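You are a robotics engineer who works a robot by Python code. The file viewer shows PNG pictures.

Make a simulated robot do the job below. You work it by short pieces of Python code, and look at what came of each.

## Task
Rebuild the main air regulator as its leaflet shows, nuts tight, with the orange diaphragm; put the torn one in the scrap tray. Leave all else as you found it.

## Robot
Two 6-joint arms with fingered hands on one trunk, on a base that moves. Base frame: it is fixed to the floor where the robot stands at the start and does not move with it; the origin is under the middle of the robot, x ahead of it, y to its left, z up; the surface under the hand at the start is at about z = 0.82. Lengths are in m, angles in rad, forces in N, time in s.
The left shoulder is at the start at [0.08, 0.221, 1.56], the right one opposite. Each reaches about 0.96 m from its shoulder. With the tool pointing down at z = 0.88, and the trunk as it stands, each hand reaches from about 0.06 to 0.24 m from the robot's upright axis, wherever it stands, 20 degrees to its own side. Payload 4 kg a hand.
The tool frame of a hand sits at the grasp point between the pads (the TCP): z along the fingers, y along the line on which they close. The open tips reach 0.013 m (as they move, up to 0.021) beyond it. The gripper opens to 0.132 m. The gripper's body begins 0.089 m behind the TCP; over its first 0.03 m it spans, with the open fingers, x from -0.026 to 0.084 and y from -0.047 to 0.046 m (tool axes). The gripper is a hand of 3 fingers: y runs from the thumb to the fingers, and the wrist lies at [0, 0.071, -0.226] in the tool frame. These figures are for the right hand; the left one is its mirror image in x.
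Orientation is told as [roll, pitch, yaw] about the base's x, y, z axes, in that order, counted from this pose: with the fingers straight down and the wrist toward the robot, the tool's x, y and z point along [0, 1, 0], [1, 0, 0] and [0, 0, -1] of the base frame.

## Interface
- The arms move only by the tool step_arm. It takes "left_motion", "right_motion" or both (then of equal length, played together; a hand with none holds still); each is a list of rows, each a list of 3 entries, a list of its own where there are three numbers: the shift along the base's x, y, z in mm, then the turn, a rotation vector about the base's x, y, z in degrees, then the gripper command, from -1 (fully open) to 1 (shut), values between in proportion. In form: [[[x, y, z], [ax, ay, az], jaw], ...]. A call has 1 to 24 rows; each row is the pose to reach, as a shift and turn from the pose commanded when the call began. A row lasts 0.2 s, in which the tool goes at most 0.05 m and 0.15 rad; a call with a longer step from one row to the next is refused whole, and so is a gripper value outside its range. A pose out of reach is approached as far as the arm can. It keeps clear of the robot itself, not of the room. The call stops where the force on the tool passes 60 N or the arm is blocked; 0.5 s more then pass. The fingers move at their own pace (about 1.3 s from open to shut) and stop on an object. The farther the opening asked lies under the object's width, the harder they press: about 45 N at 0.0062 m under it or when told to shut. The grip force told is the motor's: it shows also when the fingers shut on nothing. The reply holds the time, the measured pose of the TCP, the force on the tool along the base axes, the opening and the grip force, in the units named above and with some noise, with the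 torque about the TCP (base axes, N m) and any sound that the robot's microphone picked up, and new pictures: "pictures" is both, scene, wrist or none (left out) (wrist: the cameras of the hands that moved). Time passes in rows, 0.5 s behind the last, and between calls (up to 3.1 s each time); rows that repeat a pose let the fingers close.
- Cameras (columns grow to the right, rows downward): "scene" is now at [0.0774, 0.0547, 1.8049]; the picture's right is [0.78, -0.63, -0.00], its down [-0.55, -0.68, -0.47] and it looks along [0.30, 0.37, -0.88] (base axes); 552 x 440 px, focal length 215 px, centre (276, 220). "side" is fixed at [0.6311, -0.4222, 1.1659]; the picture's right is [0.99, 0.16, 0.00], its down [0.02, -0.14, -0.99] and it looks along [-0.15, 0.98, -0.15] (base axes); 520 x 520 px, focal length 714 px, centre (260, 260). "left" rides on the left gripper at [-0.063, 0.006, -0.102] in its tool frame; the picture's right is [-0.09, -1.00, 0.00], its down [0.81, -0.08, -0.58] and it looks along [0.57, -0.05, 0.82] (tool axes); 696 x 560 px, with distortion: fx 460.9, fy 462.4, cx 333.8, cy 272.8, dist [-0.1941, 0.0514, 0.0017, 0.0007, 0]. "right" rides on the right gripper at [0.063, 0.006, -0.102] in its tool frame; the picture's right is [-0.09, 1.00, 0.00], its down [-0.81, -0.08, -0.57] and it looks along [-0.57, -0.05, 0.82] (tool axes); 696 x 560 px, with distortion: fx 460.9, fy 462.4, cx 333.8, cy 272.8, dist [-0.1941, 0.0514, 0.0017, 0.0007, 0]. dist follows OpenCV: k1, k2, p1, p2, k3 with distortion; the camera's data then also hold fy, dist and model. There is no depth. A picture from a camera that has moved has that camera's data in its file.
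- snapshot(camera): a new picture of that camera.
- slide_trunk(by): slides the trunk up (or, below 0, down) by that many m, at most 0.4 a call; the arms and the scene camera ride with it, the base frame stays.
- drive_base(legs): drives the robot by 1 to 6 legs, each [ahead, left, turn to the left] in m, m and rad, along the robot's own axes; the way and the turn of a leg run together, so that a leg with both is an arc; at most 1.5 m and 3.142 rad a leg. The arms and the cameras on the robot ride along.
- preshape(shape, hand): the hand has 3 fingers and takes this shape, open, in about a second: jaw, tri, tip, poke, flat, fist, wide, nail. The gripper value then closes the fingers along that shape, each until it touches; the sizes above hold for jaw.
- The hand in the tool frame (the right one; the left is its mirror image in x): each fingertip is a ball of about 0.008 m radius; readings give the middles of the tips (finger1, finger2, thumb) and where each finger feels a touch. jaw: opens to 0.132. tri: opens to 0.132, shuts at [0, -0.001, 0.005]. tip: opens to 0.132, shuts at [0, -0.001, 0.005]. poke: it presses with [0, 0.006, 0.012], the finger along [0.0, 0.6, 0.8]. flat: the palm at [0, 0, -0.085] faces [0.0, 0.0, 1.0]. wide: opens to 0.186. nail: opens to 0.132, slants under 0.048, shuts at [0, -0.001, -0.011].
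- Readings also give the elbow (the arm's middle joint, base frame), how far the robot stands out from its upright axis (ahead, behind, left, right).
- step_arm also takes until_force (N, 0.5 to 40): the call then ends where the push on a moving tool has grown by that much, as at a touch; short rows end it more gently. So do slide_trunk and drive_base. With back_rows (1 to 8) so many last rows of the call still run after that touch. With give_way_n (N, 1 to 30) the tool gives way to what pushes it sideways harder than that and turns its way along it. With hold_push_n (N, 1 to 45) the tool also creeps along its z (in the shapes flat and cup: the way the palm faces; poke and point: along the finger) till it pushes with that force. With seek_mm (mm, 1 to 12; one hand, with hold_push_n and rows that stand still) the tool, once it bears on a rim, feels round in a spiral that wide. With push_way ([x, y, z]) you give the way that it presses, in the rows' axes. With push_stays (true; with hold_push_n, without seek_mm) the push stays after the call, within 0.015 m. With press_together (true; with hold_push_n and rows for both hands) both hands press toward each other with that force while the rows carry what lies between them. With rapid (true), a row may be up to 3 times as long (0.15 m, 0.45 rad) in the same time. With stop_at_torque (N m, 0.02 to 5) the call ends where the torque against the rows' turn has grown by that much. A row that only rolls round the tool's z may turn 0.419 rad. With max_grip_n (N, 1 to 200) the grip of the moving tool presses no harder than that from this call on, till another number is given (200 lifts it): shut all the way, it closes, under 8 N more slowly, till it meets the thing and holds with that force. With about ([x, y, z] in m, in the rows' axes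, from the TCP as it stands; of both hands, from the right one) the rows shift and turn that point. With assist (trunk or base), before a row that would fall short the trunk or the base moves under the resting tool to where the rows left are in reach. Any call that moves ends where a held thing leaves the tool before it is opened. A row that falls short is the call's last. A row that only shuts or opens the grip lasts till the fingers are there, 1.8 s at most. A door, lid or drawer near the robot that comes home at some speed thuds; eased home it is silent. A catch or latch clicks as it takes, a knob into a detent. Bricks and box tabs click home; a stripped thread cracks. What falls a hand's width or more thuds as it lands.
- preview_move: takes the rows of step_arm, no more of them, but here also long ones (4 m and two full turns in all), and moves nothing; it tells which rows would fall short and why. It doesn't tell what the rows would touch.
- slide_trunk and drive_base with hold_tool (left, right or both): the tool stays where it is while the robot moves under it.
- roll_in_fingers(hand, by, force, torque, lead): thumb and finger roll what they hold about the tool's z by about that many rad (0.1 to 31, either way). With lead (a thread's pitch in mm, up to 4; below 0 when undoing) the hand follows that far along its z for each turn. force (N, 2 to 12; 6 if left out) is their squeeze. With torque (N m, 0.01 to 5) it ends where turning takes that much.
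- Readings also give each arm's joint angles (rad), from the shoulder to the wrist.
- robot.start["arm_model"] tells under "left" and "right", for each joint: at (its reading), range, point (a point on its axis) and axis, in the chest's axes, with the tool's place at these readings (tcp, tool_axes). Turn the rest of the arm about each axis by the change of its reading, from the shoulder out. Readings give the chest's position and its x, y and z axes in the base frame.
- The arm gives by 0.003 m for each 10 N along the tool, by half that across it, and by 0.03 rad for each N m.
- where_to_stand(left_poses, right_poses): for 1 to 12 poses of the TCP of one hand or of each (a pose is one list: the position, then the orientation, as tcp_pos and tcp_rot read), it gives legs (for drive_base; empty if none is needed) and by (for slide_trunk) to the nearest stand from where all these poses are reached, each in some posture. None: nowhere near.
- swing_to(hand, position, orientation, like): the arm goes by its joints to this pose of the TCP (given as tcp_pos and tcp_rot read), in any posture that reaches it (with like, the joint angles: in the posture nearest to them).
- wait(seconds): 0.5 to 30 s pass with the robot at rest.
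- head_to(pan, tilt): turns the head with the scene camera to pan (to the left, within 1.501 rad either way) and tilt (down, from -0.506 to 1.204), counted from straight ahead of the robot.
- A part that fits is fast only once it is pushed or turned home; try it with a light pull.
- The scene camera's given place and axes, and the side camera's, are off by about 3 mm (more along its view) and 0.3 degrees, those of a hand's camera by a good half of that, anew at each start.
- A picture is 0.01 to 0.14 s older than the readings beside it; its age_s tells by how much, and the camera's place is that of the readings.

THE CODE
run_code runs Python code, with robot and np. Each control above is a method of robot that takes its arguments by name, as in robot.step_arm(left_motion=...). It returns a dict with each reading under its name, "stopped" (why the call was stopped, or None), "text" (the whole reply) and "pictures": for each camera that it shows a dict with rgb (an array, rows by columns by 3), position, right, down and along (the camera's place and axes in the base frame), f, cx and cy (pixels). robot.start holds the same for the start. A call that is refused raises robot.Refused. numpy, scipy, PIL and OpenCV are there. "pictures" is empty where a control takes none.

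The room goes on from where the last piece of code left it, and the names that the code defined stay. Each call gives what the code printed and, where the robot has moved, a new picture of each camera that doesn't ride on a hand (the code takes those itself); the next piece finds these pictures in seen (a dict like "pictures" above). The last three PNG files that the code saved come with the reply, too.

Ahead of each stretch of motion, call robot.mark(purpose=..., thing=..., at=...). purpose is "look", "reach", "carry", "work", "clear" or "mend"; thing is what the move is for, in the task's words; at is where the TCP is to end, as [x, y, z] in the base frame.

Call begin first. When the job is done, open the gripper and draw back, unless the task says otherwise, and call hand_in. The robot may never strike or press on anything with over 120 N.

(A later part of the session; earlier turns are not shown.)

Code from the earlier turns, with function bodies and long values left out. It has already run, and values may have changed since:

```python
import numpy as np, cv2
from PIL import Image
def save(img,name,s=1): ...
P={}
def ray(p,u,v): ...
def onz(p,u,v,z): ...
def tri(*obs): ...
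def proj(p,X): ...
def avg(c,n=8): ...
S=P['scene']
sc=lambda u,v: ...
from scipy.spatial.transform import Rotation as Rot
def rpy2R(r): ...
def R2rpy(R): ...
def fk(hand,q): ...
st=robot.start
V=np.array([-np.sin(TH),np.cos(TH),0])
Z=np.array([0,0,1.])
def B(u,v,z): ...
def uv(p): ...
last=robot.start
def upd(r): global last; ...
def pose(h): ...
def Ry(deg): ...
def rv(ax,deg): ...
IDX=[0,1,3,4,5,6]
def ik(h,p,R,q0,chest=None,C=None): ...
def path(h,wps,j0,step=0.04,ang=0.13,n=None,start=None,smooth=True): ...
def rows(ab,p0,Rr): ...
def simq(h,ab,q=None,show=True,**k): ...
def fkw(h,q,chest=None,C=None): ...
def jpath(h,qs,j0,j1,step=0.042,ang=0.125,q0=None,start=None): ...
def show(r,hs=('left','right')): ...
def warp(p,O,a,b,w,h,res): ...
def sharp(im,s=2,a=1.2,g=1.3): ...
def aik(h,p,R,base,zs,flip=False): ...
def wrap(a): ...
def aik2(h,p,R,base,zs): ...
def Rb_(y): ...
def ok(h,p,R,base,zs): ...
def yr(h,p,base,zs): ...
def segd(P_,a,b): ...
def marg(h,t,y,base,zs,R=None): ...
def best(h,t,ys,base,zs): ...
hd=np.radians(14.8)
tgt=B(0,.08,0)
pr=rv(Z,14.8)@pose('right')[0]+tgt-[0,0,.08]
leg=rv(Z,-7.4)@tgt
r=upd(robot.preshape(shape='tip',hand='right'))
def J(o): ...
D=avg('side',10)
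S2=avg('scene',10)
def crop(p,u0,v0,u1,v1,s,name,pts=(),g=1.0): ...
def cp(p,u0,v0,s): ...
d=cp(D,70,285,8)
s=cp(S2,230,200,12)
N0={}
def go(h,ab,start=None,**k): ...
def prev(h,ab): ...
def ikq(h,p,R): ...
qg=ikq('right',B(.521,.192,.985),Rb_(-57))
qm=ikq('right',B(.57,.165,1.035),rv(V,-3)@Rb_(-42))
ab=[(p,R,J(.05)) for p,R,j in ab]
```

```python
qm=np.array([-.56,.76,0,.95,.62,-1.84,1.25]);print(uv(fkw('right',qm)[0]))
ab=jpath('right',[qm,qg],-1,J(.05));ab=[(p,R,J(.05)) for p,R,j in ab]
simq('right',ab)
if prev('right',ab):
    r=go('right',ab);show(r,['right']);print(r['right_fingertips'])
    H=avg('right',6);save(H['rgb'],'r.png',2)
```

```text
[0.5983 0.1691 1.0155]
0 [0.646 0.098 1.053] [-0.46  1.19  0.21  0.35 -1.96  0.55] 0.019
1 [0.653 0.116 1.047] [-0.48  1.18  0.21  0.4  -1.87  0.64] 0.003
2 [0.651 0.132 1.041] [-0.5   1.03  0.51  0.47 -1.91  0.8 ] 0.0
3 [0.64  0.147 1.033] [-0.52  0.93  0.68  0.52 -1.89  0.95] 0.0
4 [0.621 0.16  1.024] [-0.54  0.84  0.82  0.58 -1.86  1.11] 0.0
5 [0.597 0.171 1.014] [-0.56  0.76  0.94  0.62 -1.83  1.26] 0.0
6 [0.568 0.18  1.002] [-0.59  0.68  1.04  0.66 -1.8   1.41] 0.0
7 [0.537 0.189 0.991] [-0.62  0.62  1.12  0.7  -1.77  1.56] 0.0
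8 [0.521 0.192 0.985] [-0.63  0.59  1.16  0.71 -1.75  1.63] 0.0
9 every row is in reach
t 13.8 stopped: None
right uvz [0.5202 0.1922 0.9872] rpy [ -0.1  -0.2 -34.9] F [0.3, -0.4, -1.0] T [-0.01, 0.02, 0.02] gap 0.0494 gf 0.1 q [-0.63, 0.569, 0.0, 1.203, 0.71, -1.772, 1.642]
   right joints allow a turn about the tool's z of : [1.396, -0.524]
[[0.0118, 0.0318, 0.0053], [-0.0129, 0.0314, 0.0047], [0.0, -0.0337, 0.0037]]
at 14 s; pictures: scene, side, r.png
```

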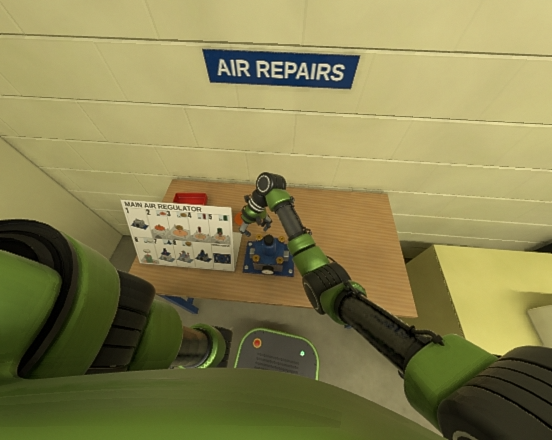

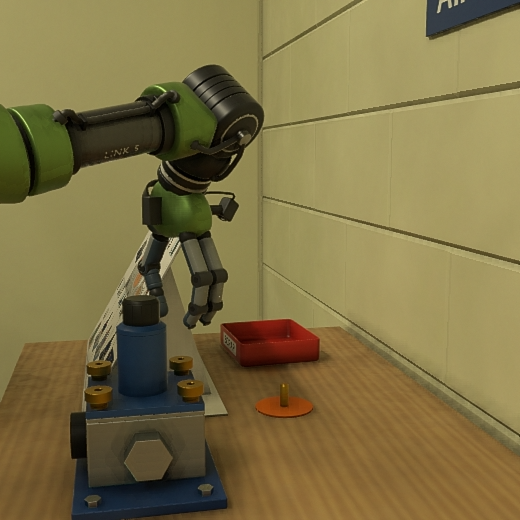

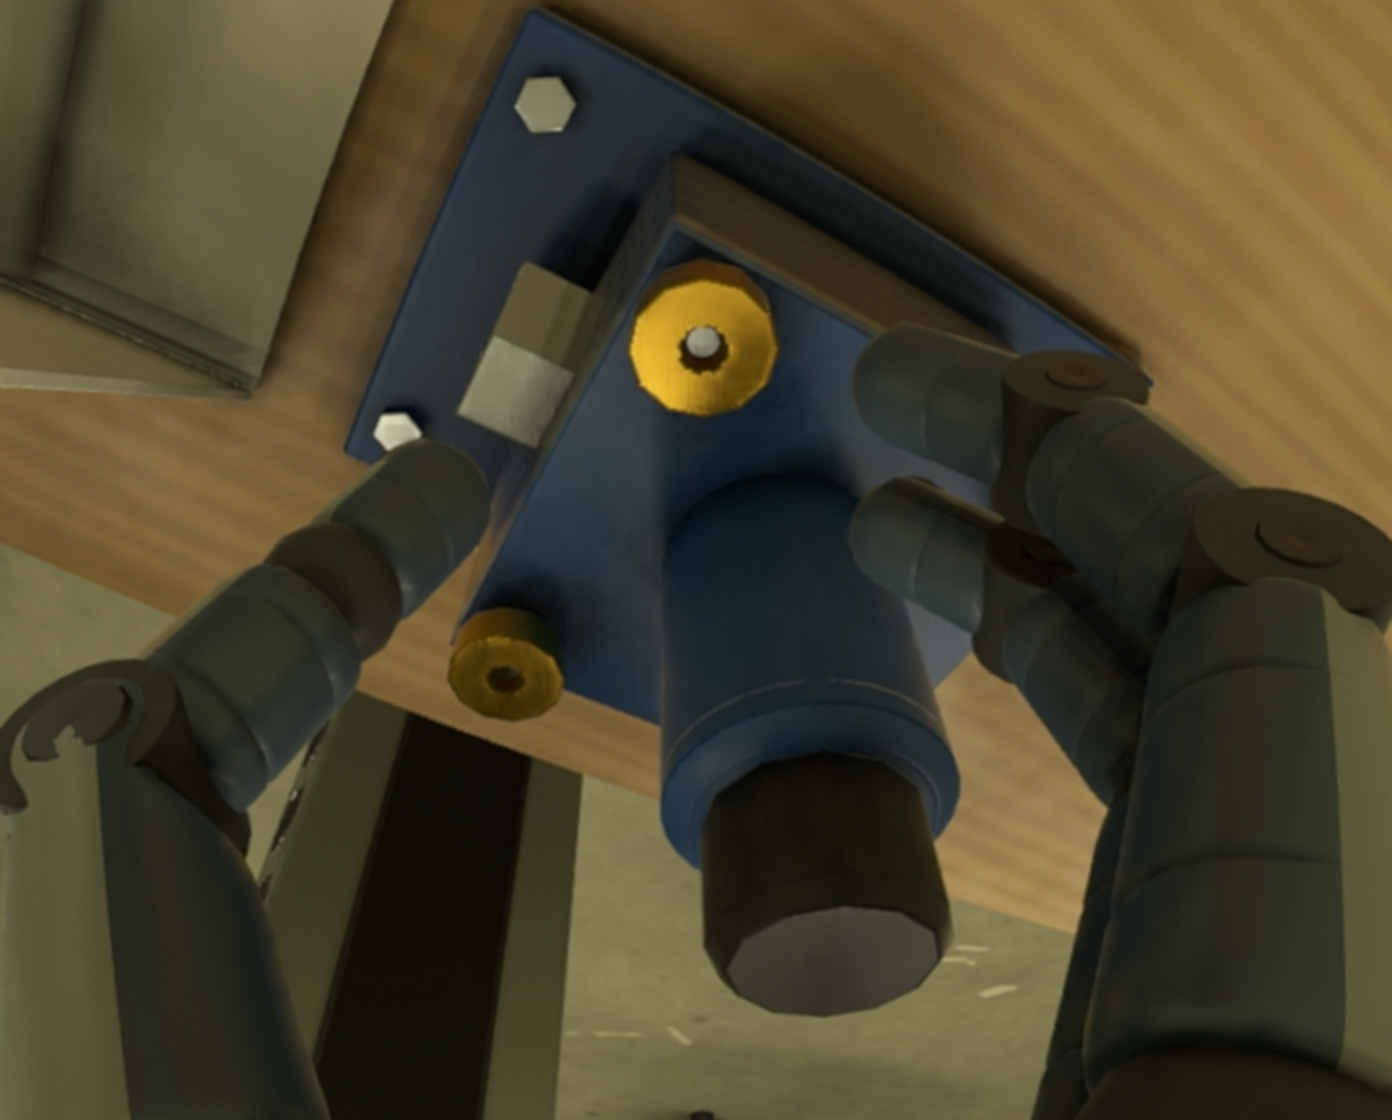

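```python
h=cp(H,0,0,2)
for k,a,b in [('FL',(231,631),(505,678)),('BL',(888,591),(703,347)),('knob',(566,105),(833,960))]:
    X,e=tri(d(*a),h(*b));print(k,uv(X),e, uv(onz(*h(*b),.929 if k!='knob' else 1.013)))
pr_,Rr=pose('right');tips=[pr_+Rr@np.array(t) for t in last['right_fingertips']]
def circ(c,r,n=24,R=np.eye(3)): 
    a=np.linspace(0,2*np.pi,n,endpoint=False);return np.array(c)+r*(np.cos(a)[:,None]*R[:,0]+np.sin(a)[:,None]*R[:,1])
def ball(p,c,r,n=24):
    dv=c-np.array(p['position']);dv/=np.linalg.norm(dv);a=np.cross(dv,Z);a/=np.linalg.norm(a);return circ(c,r,n,np.stack([a,np.cross(dv,a),dv],1))
crop(H,180,100,500,380,4,'r.png',[ball(H,t,.008) for t in tips]+[circ(N0['BL'],.0135),circ(N0['FL'],.0135)],g=1.4)
D=avg('side',6);crop(D,120,170,260,400,5,'d.png',[ball(D,t,.008,12) for t in tips]+[np.array(H['position'])],g=1.4);
```

```text
FL [0.4251 0.184  0.9305] [0.3, 0.3] [0.4233 0.1836 0.929 ]
BL [0.5189 0.1831 0.9304] [0.1, 0.1] [0.5183 0.1827 0.929 ]
knob [0.4715 0.1365 1.0141] [0.2, 0.2] [0.4696 0.135  1.013 ]
at 14 s; pictures: r.png, d.png
```

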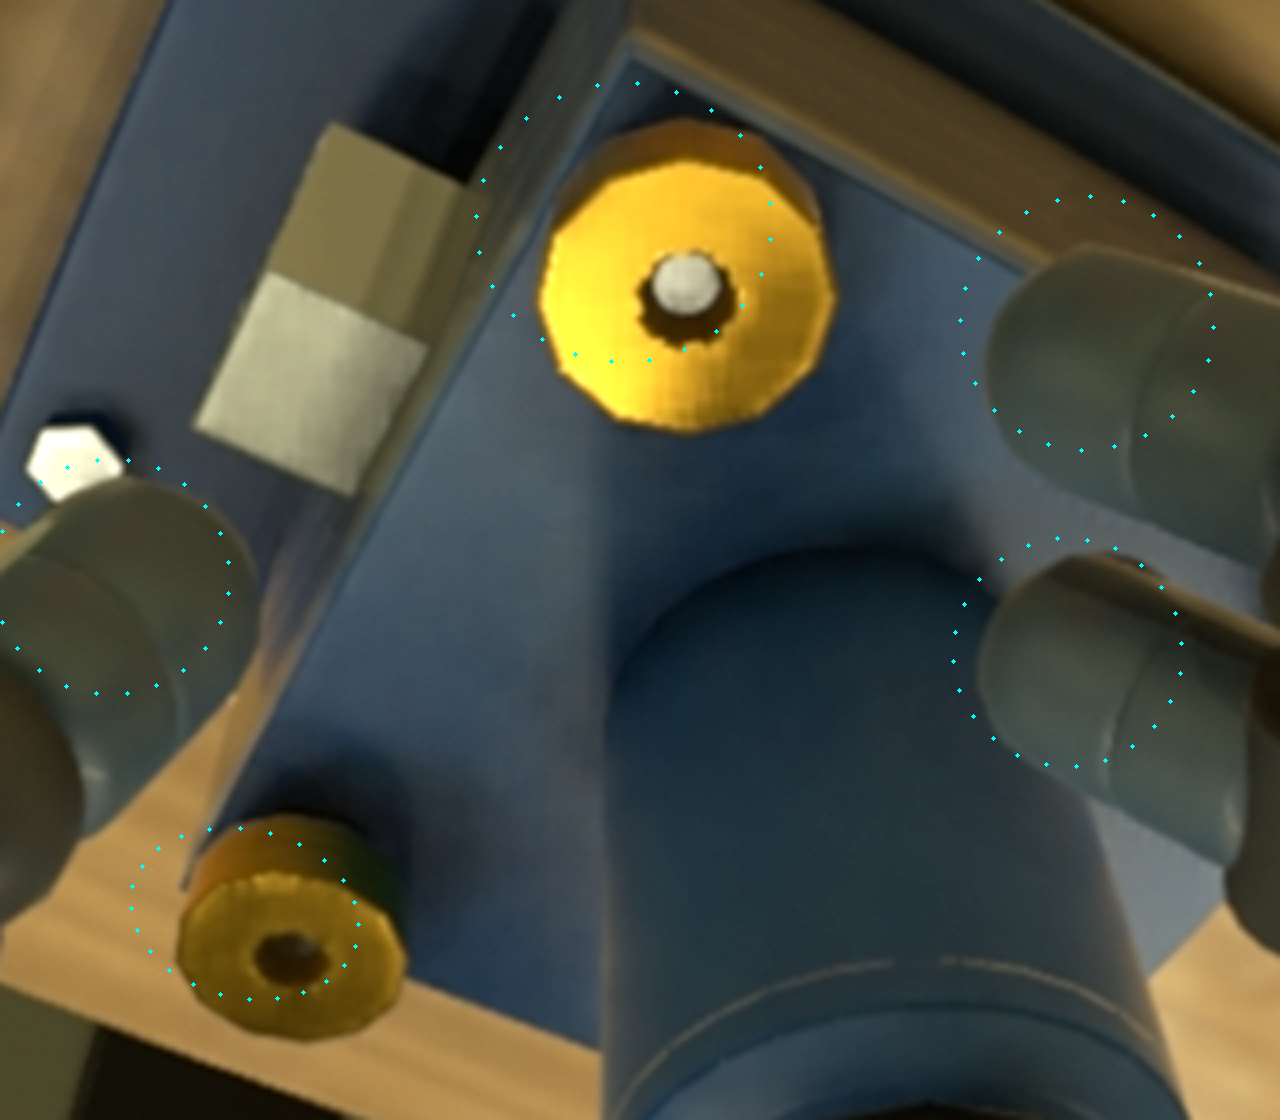

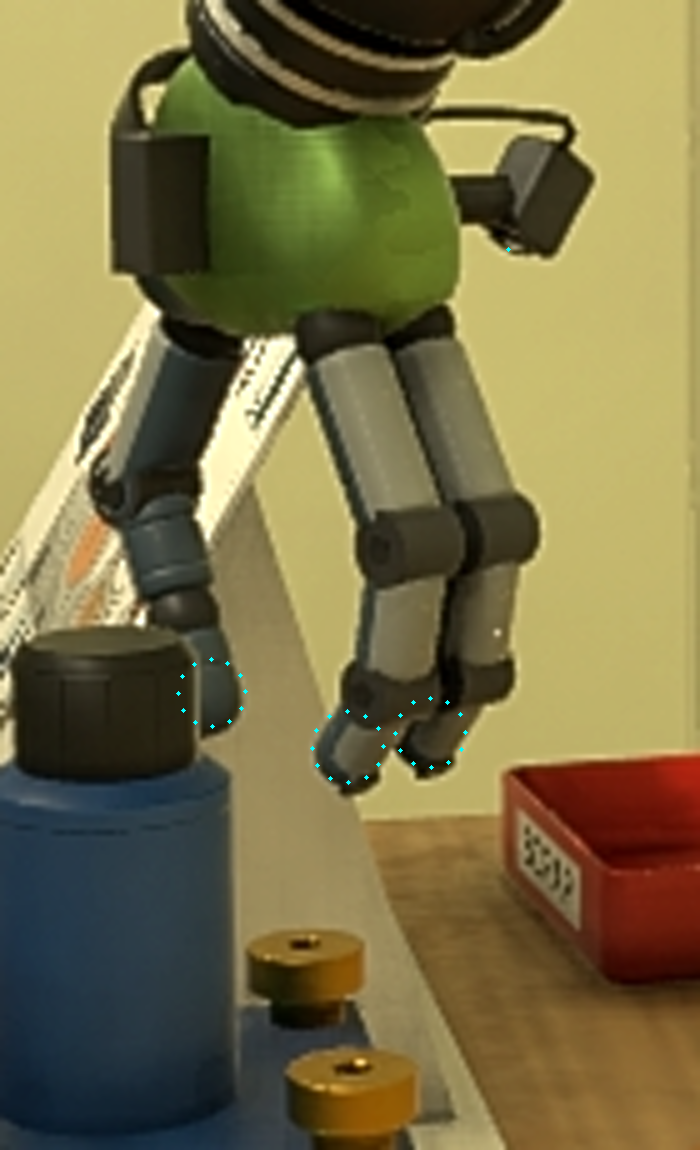

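```python
CAL={'right':np.array([-.0018,-.0013,0.]),'left':np.zeros(3),'side':np.array([.0009,-.0015,0.]),'scene':np.zeros(3)}
def cal(p,c):
    p=dict(p);p.setdefault('pos0',np.array(p['position']));k=CAL[c]
    p['position']=p['pos0']+k[0]*np.array(p['right'])+k[1]*np.array(p['down'])+k[2]*np.array(p['along']);return p
def pic(c,n=6): return cal(avg(c,n),c)
H=cal(H,'right');D0=cal(P['side'],'side');d=cp(D0,70,285,8);h=cp(H,0,0,2);h4=cp(H,180,100,4)
N={}
for k,a,b in [('FL',(231,631),h4(291,956)),('BL',(888,591),h4(687,296)),('knob',(566,105),h(833,960))]:
    X,e=tri(d(*a),b);N[k]=X;print(k,uv(X),e)
for k,a in [('FR',(228,838)),('BR',(964,789))]: print(k,uv(onz(*d(*a),N['BL'][2])))
print('nut dia',np.linalg.norm(onz(*h4(538,296),N['BL'][2])-onz(*h4(837,296),N['BL'][2])))
print('plate corner',uv(tri(h4(632,55),d(966,683))[0]),tri(h4(632,55),d(966,683))[1])
print('base corner',uv(onz(*h(533,10),.83)),uv(onz(*h(346,450),.83)),uv(onz(*h(1152,380),.83)))
def zat(p,u,v,X):
    o,dd=ray(p,u,v);t=((X-o)[:2]@dd[:2])/(dd[:2]@dd[:2]);return (o+t*dd)[2]
BRc=B(.520,.09,0)
print('BR head bottom (front)',zat(*d(966,897),BRc-V*.0135),'head top front',zat(*d(966,824),BRc-V*.0135),'collar bottom',zat(*d(966,940),BRc-V*.008))
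```

```text
FL [0.4262 0.1864 0.9311] [0.0, 0.0]
BL [0.5198 0.1854 0.9313] [0.4, 0.4]
knob [0.4729 0.1398 1.0147] [0.1, 0.1]
FR [0.4254 0.0924 0.9313]
BR [0.5192 0.0912 0.9313]
nut dia 0.027324376038308527
plate corner [0.5326 0.1977 0.9127] [0.4, 0.4]
base corner [0.5465 0.2461 0.83  ] [0.399  0.2478 0.83  ] [0.5451 0.0296 0.83  ]
BR head bottom (front) 0.9216513727584594 head top front 0.9313712990943761 collar bottom 0.9139713897316851
at 14 s; pictures: none, as the robot has not moved
```

```python
def mean_pose(h,n=8):
    rs=[robot.snapshot(camera='scene') for i in range(n)]
    if h+'_tcp_pos' not in rs[0]: return pose(h)
    ps=np.array([r[h+'_tcp_pos'] for r in rs]);Rm=Rot.from_matrix([rpy2R(r[h+'_tcp_rot']) for r in rs]).mean().as_matrix()
    return ps.mean(0),Rm
r0=robot.snapshot(camera='scene');print(r0.keys(),r0['text'][:200])
NUT=dict(BL=B(.5198,.1854,.9313),FL=B(.4261,.1864,.9313),FR=B(.4253,.0924,.9313),BR=B(.5192,.0914,.9313))
YAW=dict(BL=-57,FR=-60,BR=-120,FL=-118)
Rg=Rb_(YAW['BL']);tg=NUT['BL']-0.0005*Rg[:,1]
robot.mark(purpose='reach',thing='back-left nut',at=tg.tolist())
ab=path('right',[(tg+[0,0,.025],Rg,J(.042)),(tg,Rg,J(.040))],J(.05),step=.018)
r=go('right',ab);show(r,['right']);print(r['right_fingertips'])
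H=pic('right');D=pic('side')
crop(H,180,100,500,380,3,'r.png',[circ(NUT['BL'],.0135)],g=1.4);crop(D,110,290,250,420,6,'d.png',g=1.4);
```

```text
dict_keys(['stopped', 'text', 'taken', 'pictures']) taken
t 15.3 stopped: None
right uvz [0.5175 0.1854 0.9329] rpy [  0.3   0.1 -35.5] F [-1.0, -0.3, 0.0] T [0.01, -0.02, 0.0] gap 0.0397 gf 0.0 q [-0.62, 0.543, 0.0, 1.084, 0.7, -1.656, 1.543]
   right joints allow a turn about the tool's z of : [1.396, -4.538]
[[0.012, 0.028, 0.0047], [-0.012, 0.028, 0.0049], [-0.0001, -0.029, 0.0035]]
at 15 s; pictures: scene, side, r.png, d.png
```

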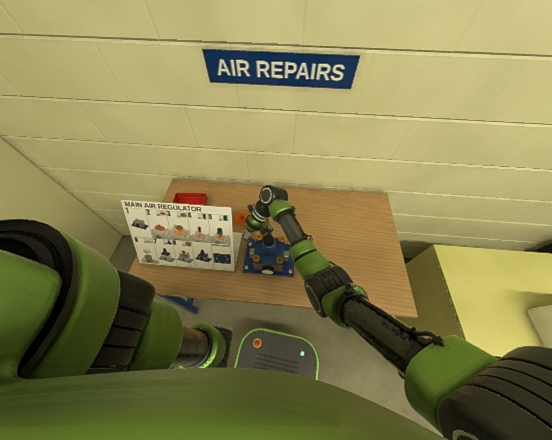

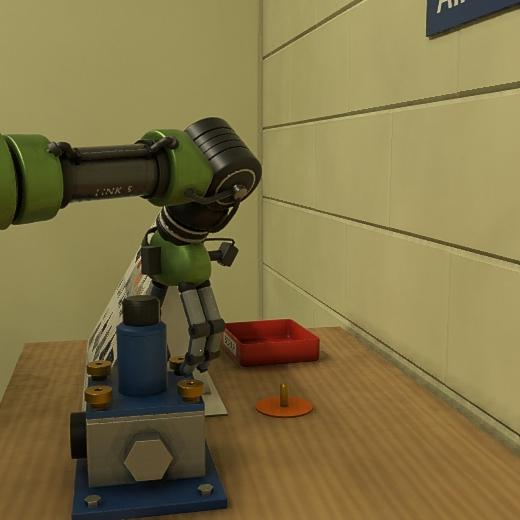

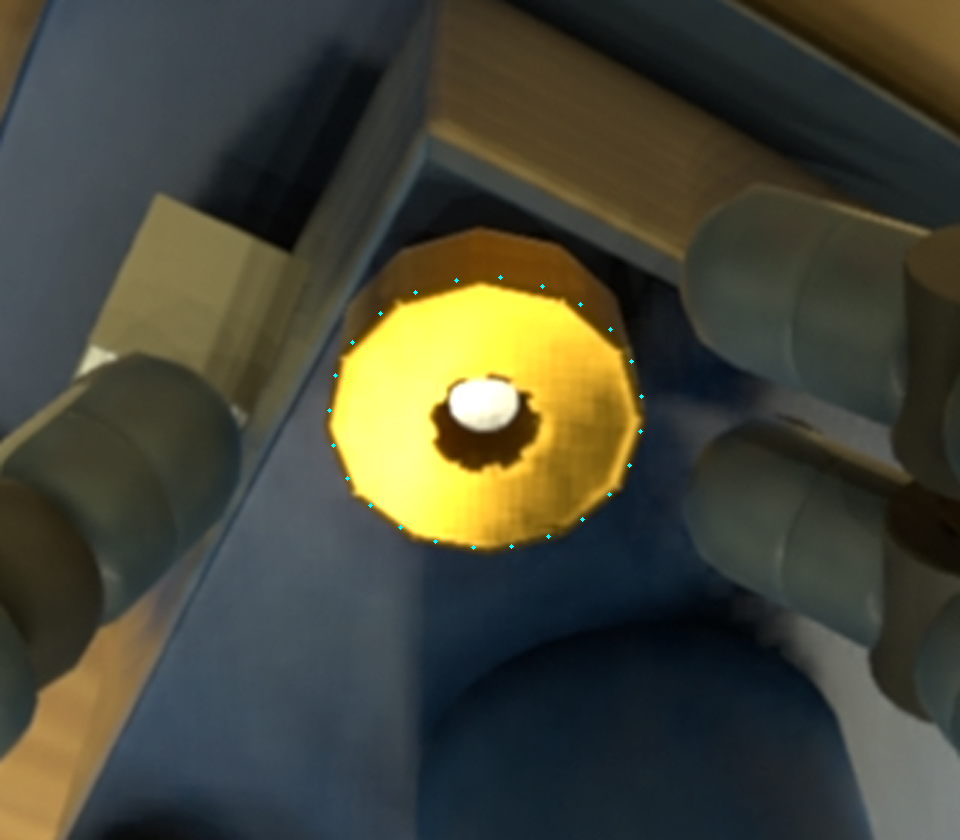

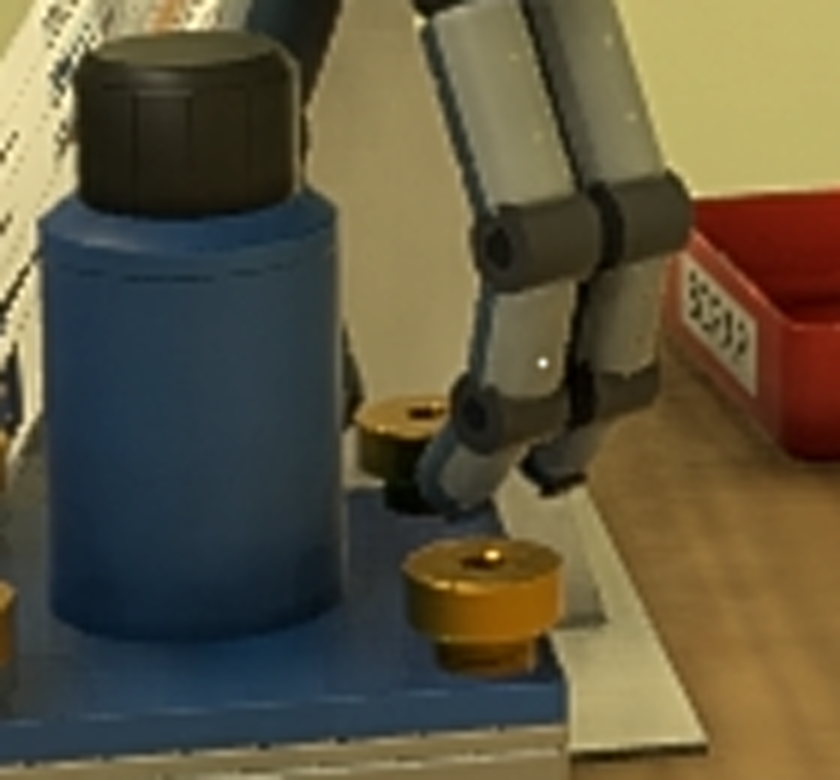

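```python
ps=[robot.snapshot(camera='right')['pictures']['right'] for i in range(4)]
print([np.array(p['position']) for p in ps])
def campose(p,h='right'):
    s=1 if h=='right' else -1
    al=np.array([-.57*s,-.05,.82]);al/=np.linalg.norm(al)
    return al
p_,R_=pose('right');print('cam in tool',R_.T@(ps[0]['position']-p_),[R_.T@ps[0][k] for k in ('right','down','along')])
p_,R_=np.array(st['right_tcp_pos']),rpy2R(st['right_tcp_rot']);print('cam in tool',R_.T@(P['right']['position']-p_),[R_.T@P['right'][k] for k in ('right','down','along')])
r=go('right',path('right',[(tg,Rg,J(.033))],J(.04),n=1));show(r,['right'])
robot.mark(purpose='work',thing='back-left nut',at=(tg+[0,0,.002]).tolist())
r=upd(robot.roll_in_fingers(hand='right',by=-6.28,force=9,lead=-1.5));print(r['text'])
H=pic('right');D=pic('side')
crop(H,180,100,500,380,3,'r.png',[circ(NUT['BL'],.0135)],g=1.4);crop(D,110,290,250,420,6,'d.png',[circ(NUT['BL'],.0135)],g=1.4);
```

```text
[array([0.4527, 0.4107, 1.0345]), array([0.4527, 0.4107, 1.0345]), array([0.4527, 0.4107, 1.0345]), array([0.4527, 0.4107, 1.0345])]
cam in tool [ 0.0621  0.0062 -0.1013] [array([-0.0891,  0.9961, -0.0017]), array([-0.8147, -0.074 , -0.5751]), array([-0.573 , -0.0498,  0.818 ])]
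cam in tool [ 0.0622  0.0051 -0.1025] [array([-0.0942,  0.9955,  0.0002]), array([-0.8151, -0.077 , -0.5743]), array([-0.5718, -0.0542,  0.8187])]
t 16.1 stopped: None
right uvz [0.5198 0.1847 0.9311] rpy [  0.1  -0.2 -35.3] F [-0.1, 1.1, 1.0] T [-0.01, 0.01, -0.03] gap 0.0309 gf 0.1 q [-0.62, 0.555, 0.0, 1.058, 0.693, -1.651, 1.538]
   right joints allow a turn about the tool's z of : [1.396, -4.538]
time_s: 66.0
left_tcp_pos: [-0.1016, 0.6362, 1.0531]
left_tcp_rot: [0.206, -0.005, -0.931]
left_contact_force: [-0.3, 0.4, 0.7]
left_torque: [0.02, -0.03, -0.02]
left_finger_gap: 0.1316
left_finger_force: 0.0
left_shape: jaw
left_fingertips: [[-0.0119, 0.0742, 0.0059], [0.0115, 0.0745, 0.0054], [0.0002, -0.0751, 0.0041]]
left_joint angles: [1.67, -0.216, 0.0, 2.414, -0.028, -1.478, -2.791]
left_elbow: [0.0049, 0.2702, 1.1042]
right_tcp_pos: [0.3605, 0.4087, 0.9225]
right_tcp_rot: [-0.009, -0.009, 2.058]
right_contact_force: [-0.8, 1.1, 2.2]
right_torque: [-0.14, -0.08, 0.05]
right_finger_gap: 0.1321
right_finger_force: 0.0
right_shape: tip
right_fingertips: [[0.012, 0.0742, 0.0043], [-0.0115, 0.074, 0.0054], [0.0001, -0.0793, 0.0029]]
right_touch: [-, -, [0.0019, -0.0814, 0.0107]]
right_joint angles: [-0.949, 0.782, 0.0, 0.641, -0.529, -1.869, -0.888]
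right_elbow: [0.2073, 0.1529, 1.2415]
the right wrist leant on something, up to 11 N
trunk travel left (down, up): [-0.732, 0.108]
robot x, y, heading: [-0.0317, 0.0759, 0.257]
stands out: [0.512, 0.29, 0.645, 0.319]
chest position: [-0.0271, 0.0796, 1.4799]
chest axes: [[0.967, 0.2547, -0.0017], [-0.2547, 0.967, -0.0024], [0.001, 0.0027, 1.0]]
head pan, tilt: [0.201, 1.002]
stopped: the force on the tool changed by as much as was asked; the commanded pose is now the measured one
fingers rolled: -1.396
strokes: 3
at 66 s; pictures: scene, side, r.png, d.png
```

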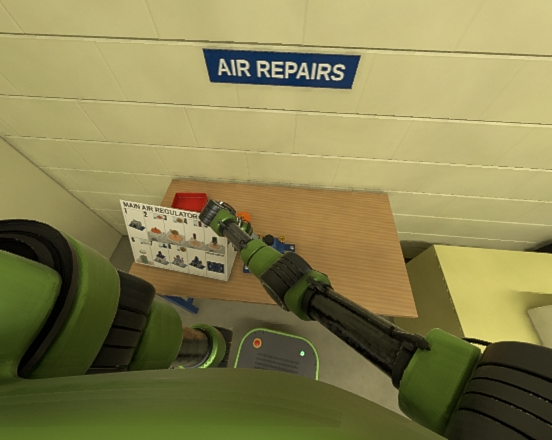

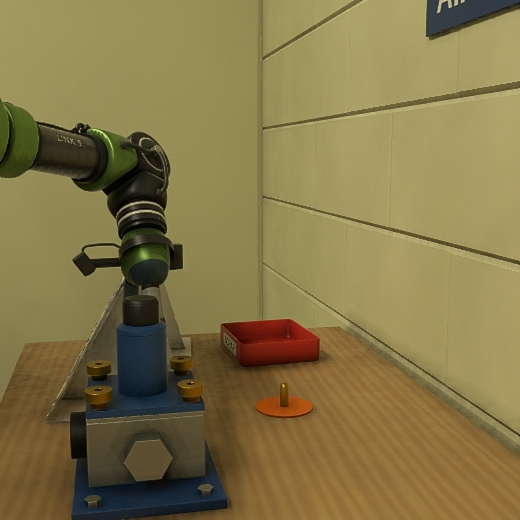

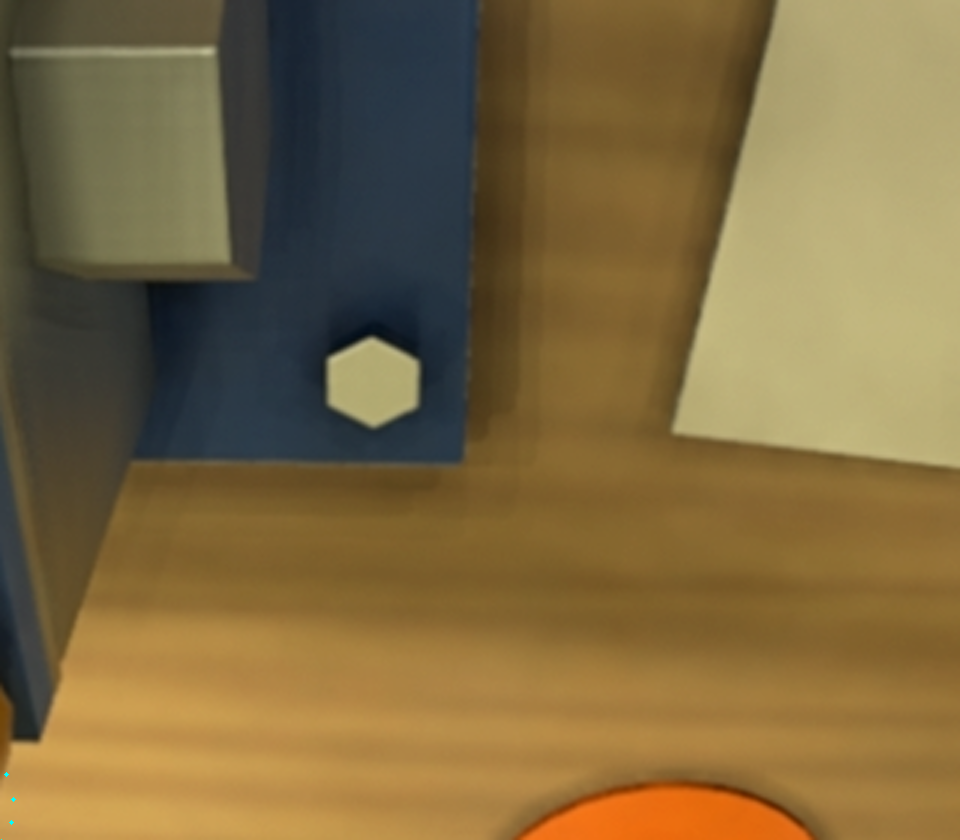

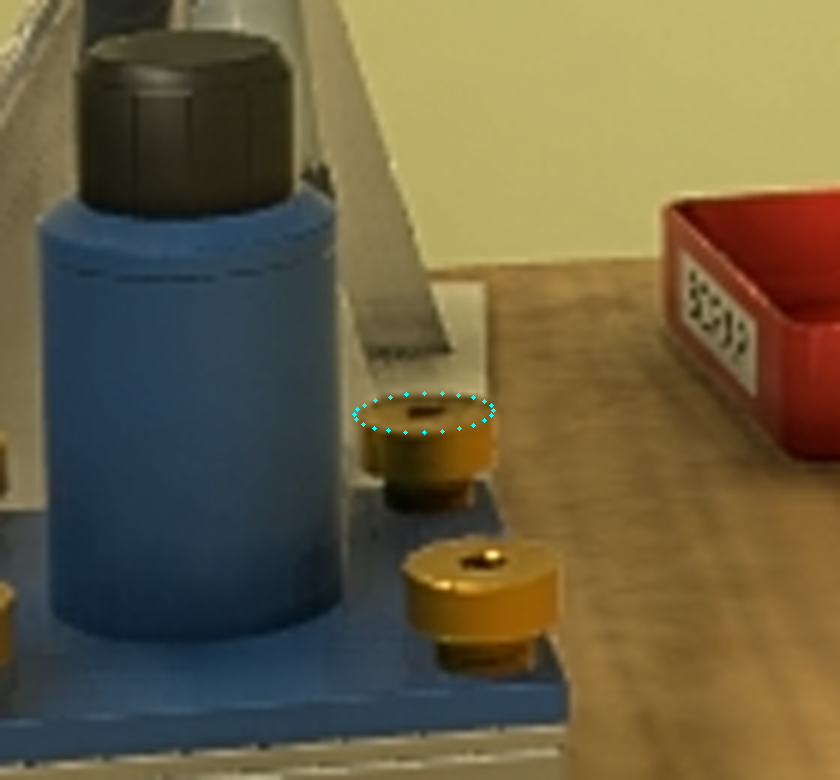

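```python
show(r,['right'])
S3=pic('scene',10)
crop(S3,110,170,310,300,6,'s.png');save(H['rgb'],'r.png',1.6);crop(D,30,200,340,440,4,'d.png',g=1.3);
```

```text
t 66.0 stopped: the force on the tool changed by as much as was asked; the commanded pose is now the measured one
right uvz [0.4865 0.2456 0.9225] rpy [ -0.5  -0.5 117.9] F [-0.8, 1.1, 2.2] T [-0.14, -0.08, 0.05] gap 0.1321 gf 0.0 q [-0.949, 0.782, 0.0, 0.641, -0.529, -1.869, -0.888]
   right_touch : [None, None, [0.0019, -0.0814, 0.0107]]
   the right wrist leant on something, up to 11 N : 
   fingers rolled : -1.396
   strokes : 3
at 66 s; pictures: s.png, r.png, d.png
```

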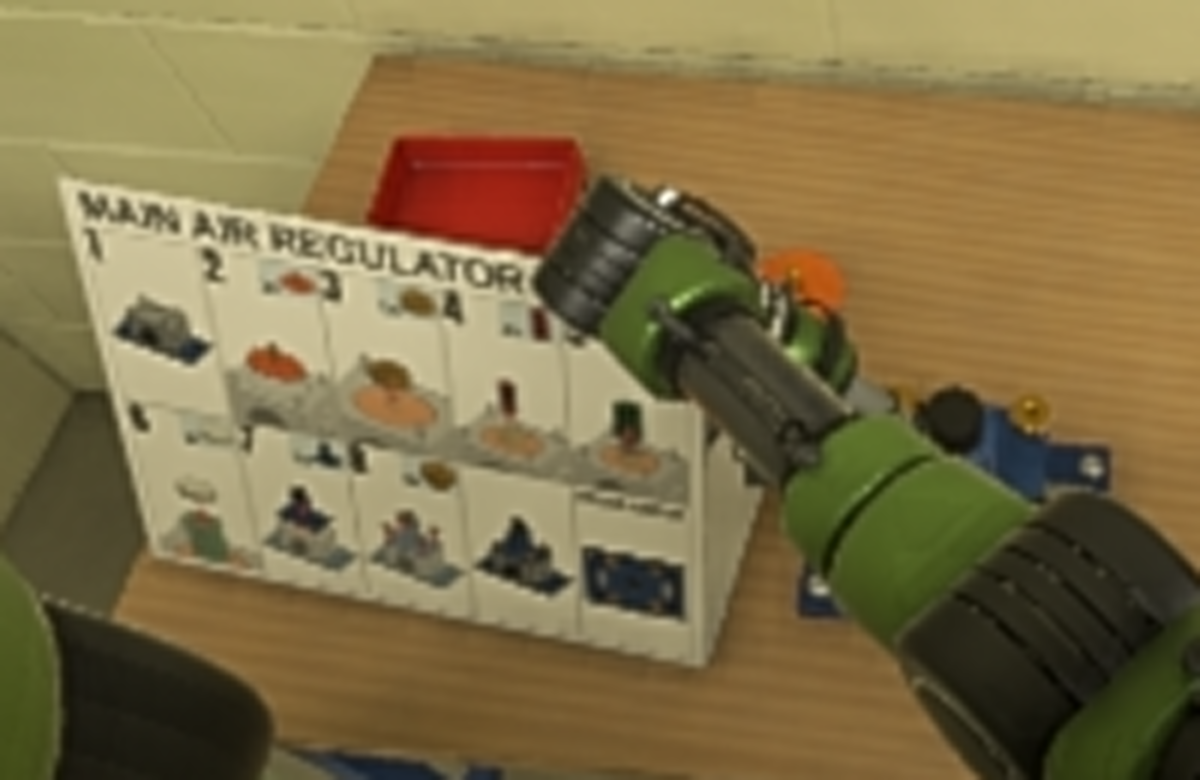

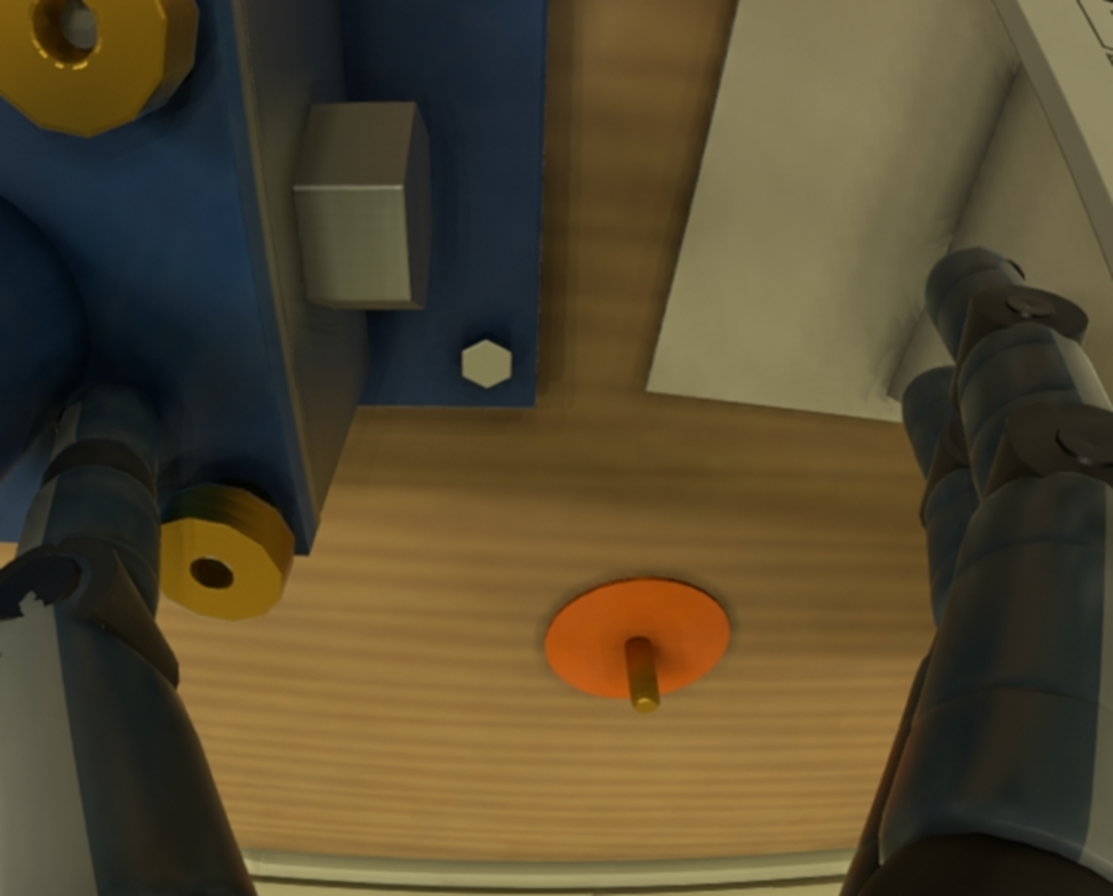

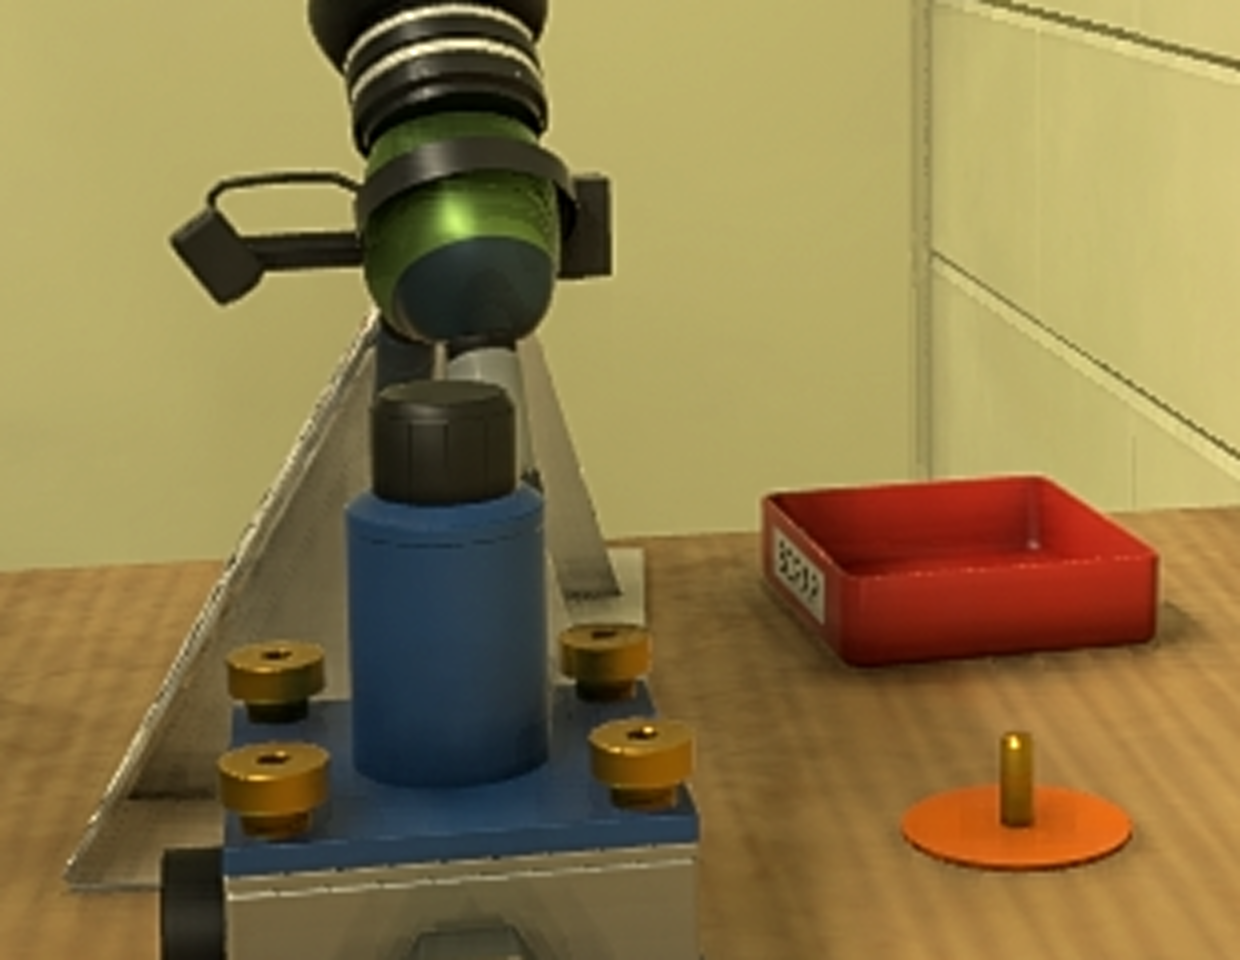

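```python
s3=cp(S3,110,170,6);hh=cp(H,0,0,1.6);d4=cp(D,30,200,4)
print('now: foot front R',uv(onz(*s3(706,665),.822)),uv(onz(*d4(66,884),.822)),'front L',uv(onz(*s3(152,555),.822)),'back R',uv(onz(*hh(647,391),.823)),'back edge',uv(onz(*hh(900,421),.823)),'right edge',uv(onz(*hh(738,0),.823)),'back L',uv(onz(*d4(643,550),.823)),'top L',uv(onz(*s3(62,177),1.084)))
print('new diaphragm',uv(onz(*hh(638,637),.823)),uv(onz(*d4(1017,825),.823)),uv(tri(hh(646,703),d4(1016,736))[0]),'dia',np.linalg.norm(onz(*hh(546,645),.823)-onz(*hh(731,630),.823)))
crop(S2,110,170,310,300,6,'s.png')
a=crop(D0,160,345,210,405,14,None,g=1.4);b=crop(D,160,345,210,405,14,None,g=1.4);save(np.hstack([a,b]),'d.png')
```

```text
now: foot front R [0.3592 0.3121 0.822 ] [0.3562 0.3107 0.822 ] front L [0.4076 0.7364 0.822 ] back R [0.5457 0.2819 0.823 ] back edge [0.5564 0.3736 0.823 ] right edge [0.4282 0.2952 0.823 ] back L [0.5963 0.6971 0.823 ] top L [0.558  0.7127 1.084 ]
new diaphragm [0.6687 0.2913 0.823 ] [0.674  0.2924 0.823 ] [0.6729 0.2915 0.8545] dia 0.0798116770240962
at 66 s; pictures: s.png, d.png
```

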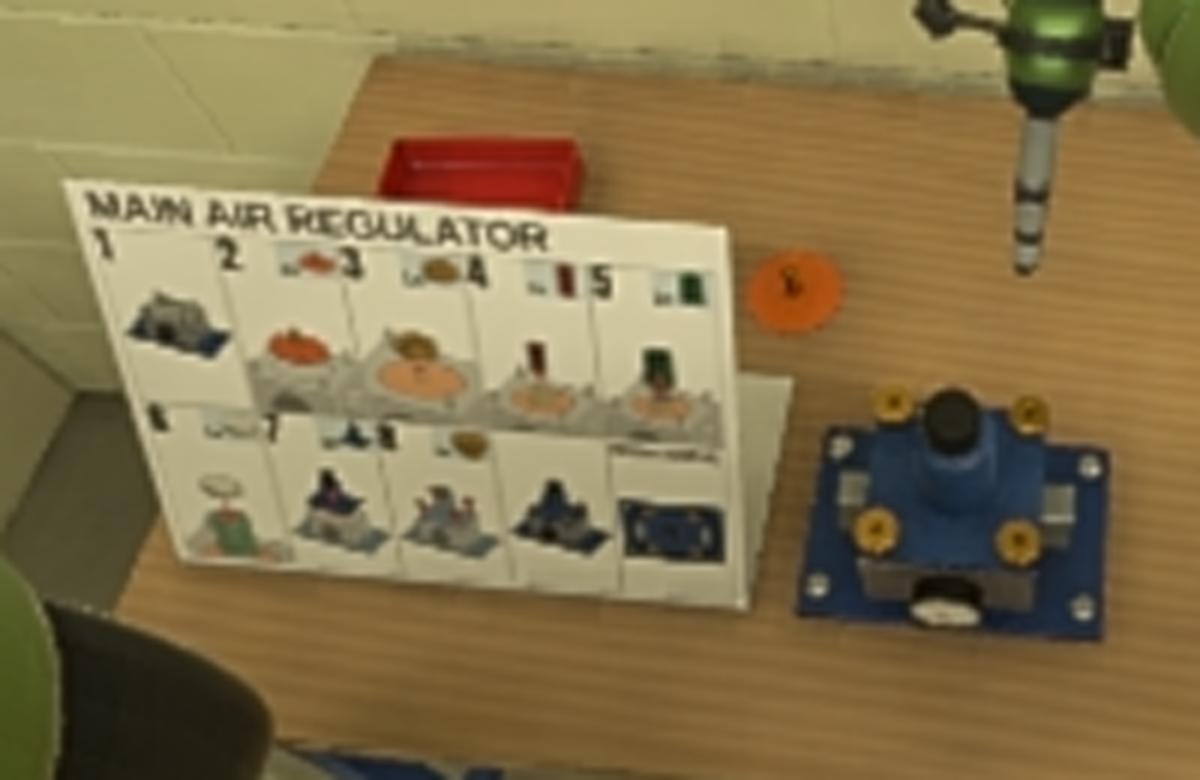

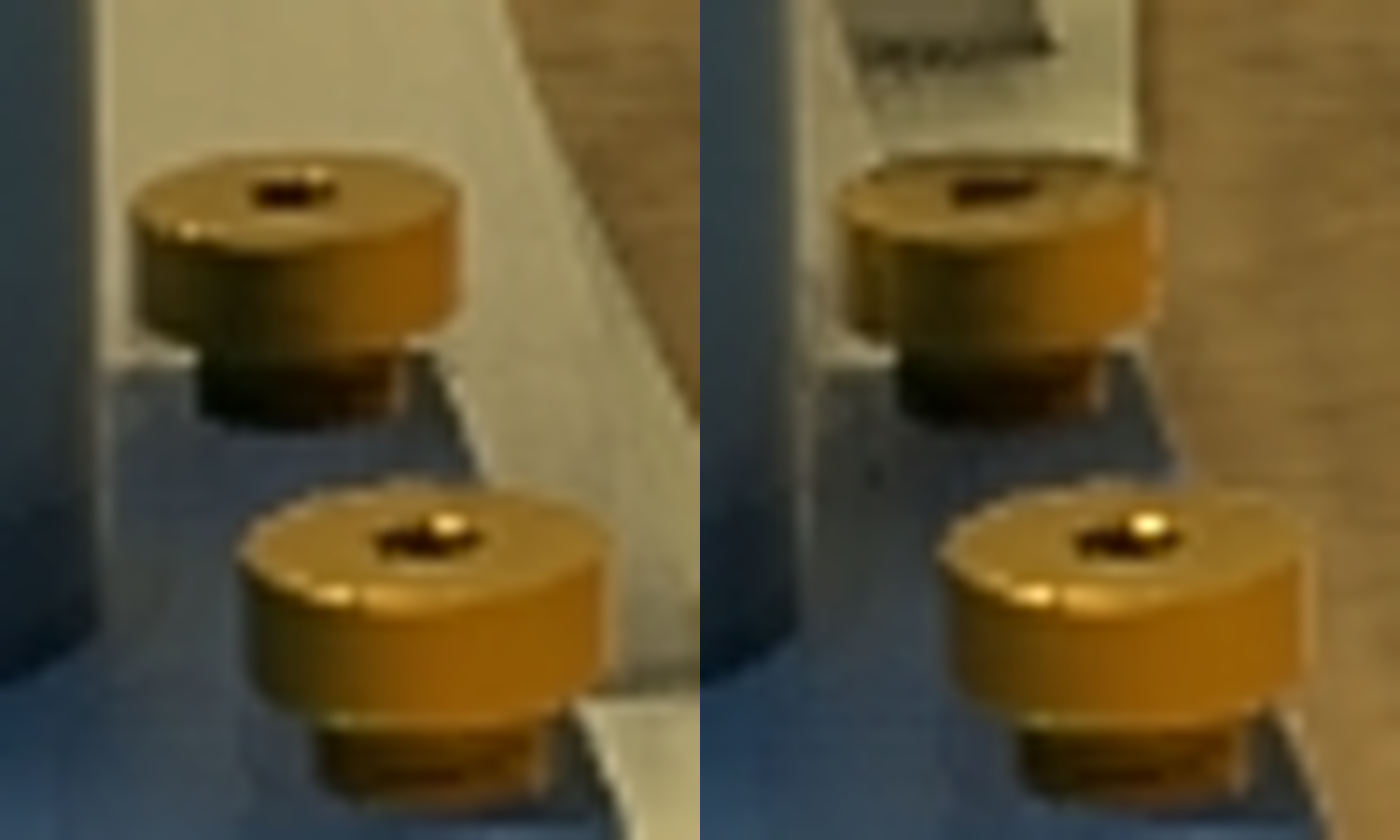

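```python
x,y,hd=last['robot x, y, heading'];base=(x,y,hd)
for zs in (1.48,1.52):
    print(zs)
    for k in NUT: print('  ',k,'L',yr('left',NUT[k],base,zs),'R',yr('right',NUT[k],base,zs))
    for k,t in dict(Chi=(.473,.139,1.06),Clo=(.473,.139,.91),park1=(.4,-.04,.835),park2=(.6,-.04,.835),park3=(.5,-.15,.835),parkB=(.62,.14,.835),parkF=(.34,.14,.835)).items(): print('  ',k,'L',yr('left',B(*t),base,zs),'R',yr('right',B(*t),base,zs))
for yv in (-275,-265,-255,-225,-190,-180): print(yv,ikq('right',NUT['BL'],Rb_(yv))[IDX])
```

```text
1.48
   BL L [(-270, -205), (-180, -95), (70, 90)] R [(-270, -155), (-130, -10), (80, 90)]
   FL L [(-270, -210), (-185, -105), (70, 90)] R [(-245, -150), (-125, -30)]
   FR L [(-270, -225), (-200, -115), (55, 90)] R [(-245, -160), (-135, -50)]
   BR L [(-270, -220), (-195, -105), (55, 90)] R [(-265, -165), (-140, -40)]
   Chi L [(-270, -220), (-185, -135)] R [(-225, -160), (-130, -65)]
   Clo L [(-270, -215), (-190, -100), (55, 90)] R [(-260, -160), (-135, -30)]
   park1 L [(-270, -240), (-220, -100), (5, 90)] R [(-270, -175), (-155, -45), (80, 90)]
   park2 L [(-270, -225), (-205, -140), (70, 90)] R [(-270, -180), (-160, -65), (85, 90)]
   park3 L [(-270, -240), (-220, -150), (55, 90)] R [(-270, -190), (-170, -50), (50, 90)]
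   parkB L [(-270, -205), (-185, -70), (35, 90)] R [(-190, -160), (-145, -115)]
   parkF L [(-270, -220), (-205, -100), (35, 90)] R [(-255, -145), (-125, -15)]
1.52
   BL L [(-270, -205), (-185, -85), (60, 90)] R [(-270, -155), (-135, -20)]
   FL L [(-270, -210), (-185, -95), (60, 90)] R [(-255, -150), (-125, -20)]
   FR L [(-270, -225), (-200, -110), (45, 90)] R [(-255, -160), (-135, -40)]
   BR L [(-270, -220), (-195, -95), (45, 90)] R [(-270, -165), (-140, -25), (80, 90)]
   Chi L [(-270, -215), (-190, -125), (80, 90)] R [(-235, -160), (-130, -60)]
   Clo L [(-270, -215), (-190, -90), (45, 90)] R [(-270, -155), (-135, -15), (80, 90)]
   park1 L [(-270, -240), (-220, -55), (-40, 90)] R [(-270, -170), (-155, -30), (65, 90)]
   park2 L [(-260, -220), (-205, -165)] R [(-250, -180), (-160, -90)]
   park3 L [(-270, -235), (-220, -175), (80, 90)] R [(-270, -190), (-170, 90)]
   parkB L [(-270, -205), (-185, -100), (65, 90)] R []
   parkF L [(-270, -220), (-205, -85), (20, 90)] R [(-270, -145), (-125, 5), (85, 90)]
-275 [-0.8278  0.7737  0.6657 -0.5023 -1.933  -0.8404]
-265 [-0.8408  0.7233  0.7586 -0.5762 -1.8866 -1.0095]
-255 [-0.8514  0.674   0.8473 -0.6334 -1.8255 -1.1728]
-225 [-0.8645  0.5361  1.0839 -0.6957 -1.5814 -1.637 ]
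-190 [-0.8368  0.4087  1.2872 -0.5498 -1.2604 -2.1999]
-180 [-0.8203  0.3825  1.327  -0.4612 -1.1801 -2.3832]
at 66 s; pictures: none, as the robot has not moved
```

```python
robot.mark(purpose='mend',thing='back-left nut',at=NUT['BL'].tolist())
p0,R0_=pose('right');Rg=Rb_(-264)
ab=[(p0+B(.0005*i,-.0008*i,.005*i),R0_,J(.04)) for i in range(1,7)]
ab+=path('right',[(NUT['BL']+B(-.004,.008,.026),Rg,J(.04)),(NUT['BL']+[0,0,.012],Rg,J(.038)),(NUT['BL'],Rg,J(.036))],J(.04),step=.014,start=(ab[-1][0],R0_))
if prev('right',ab):
    r=go('right',ab);show(r,['right']);print(r['right_fingertips'])
    H=pic('right');D=pic('side')
    crop(H,100,60,600,480,2,'r.png',[circ(NUT['BL'],.0135)],g=1.4);crop(D,90,230,270,420,5,'d.png',g=1.4);
```

```text
14 every row is in reach
t 69.3 stopped: None
right uvz [0.5185 0.184  0.9332] rpy [  0.   -0.6 117.6] F [-0.6, -0.5, 0.4] T [-0.04, 0.03, 0.03] gap 0.0352 gf 0.1 q [-0.84, 0.686, 0.0, 0.845, -0.583, -1.908, -1.047]
   right joints allow a turn about the tool's z of : [0.349, -1.92]
[[0.0118, 0.0262, 0.0063], [-0.0117, 0.0257, 0.0057], [-0.0001, -0.0258, 0.0041]]
at 69 s; pictures: scene, side, r.png, d.png
```

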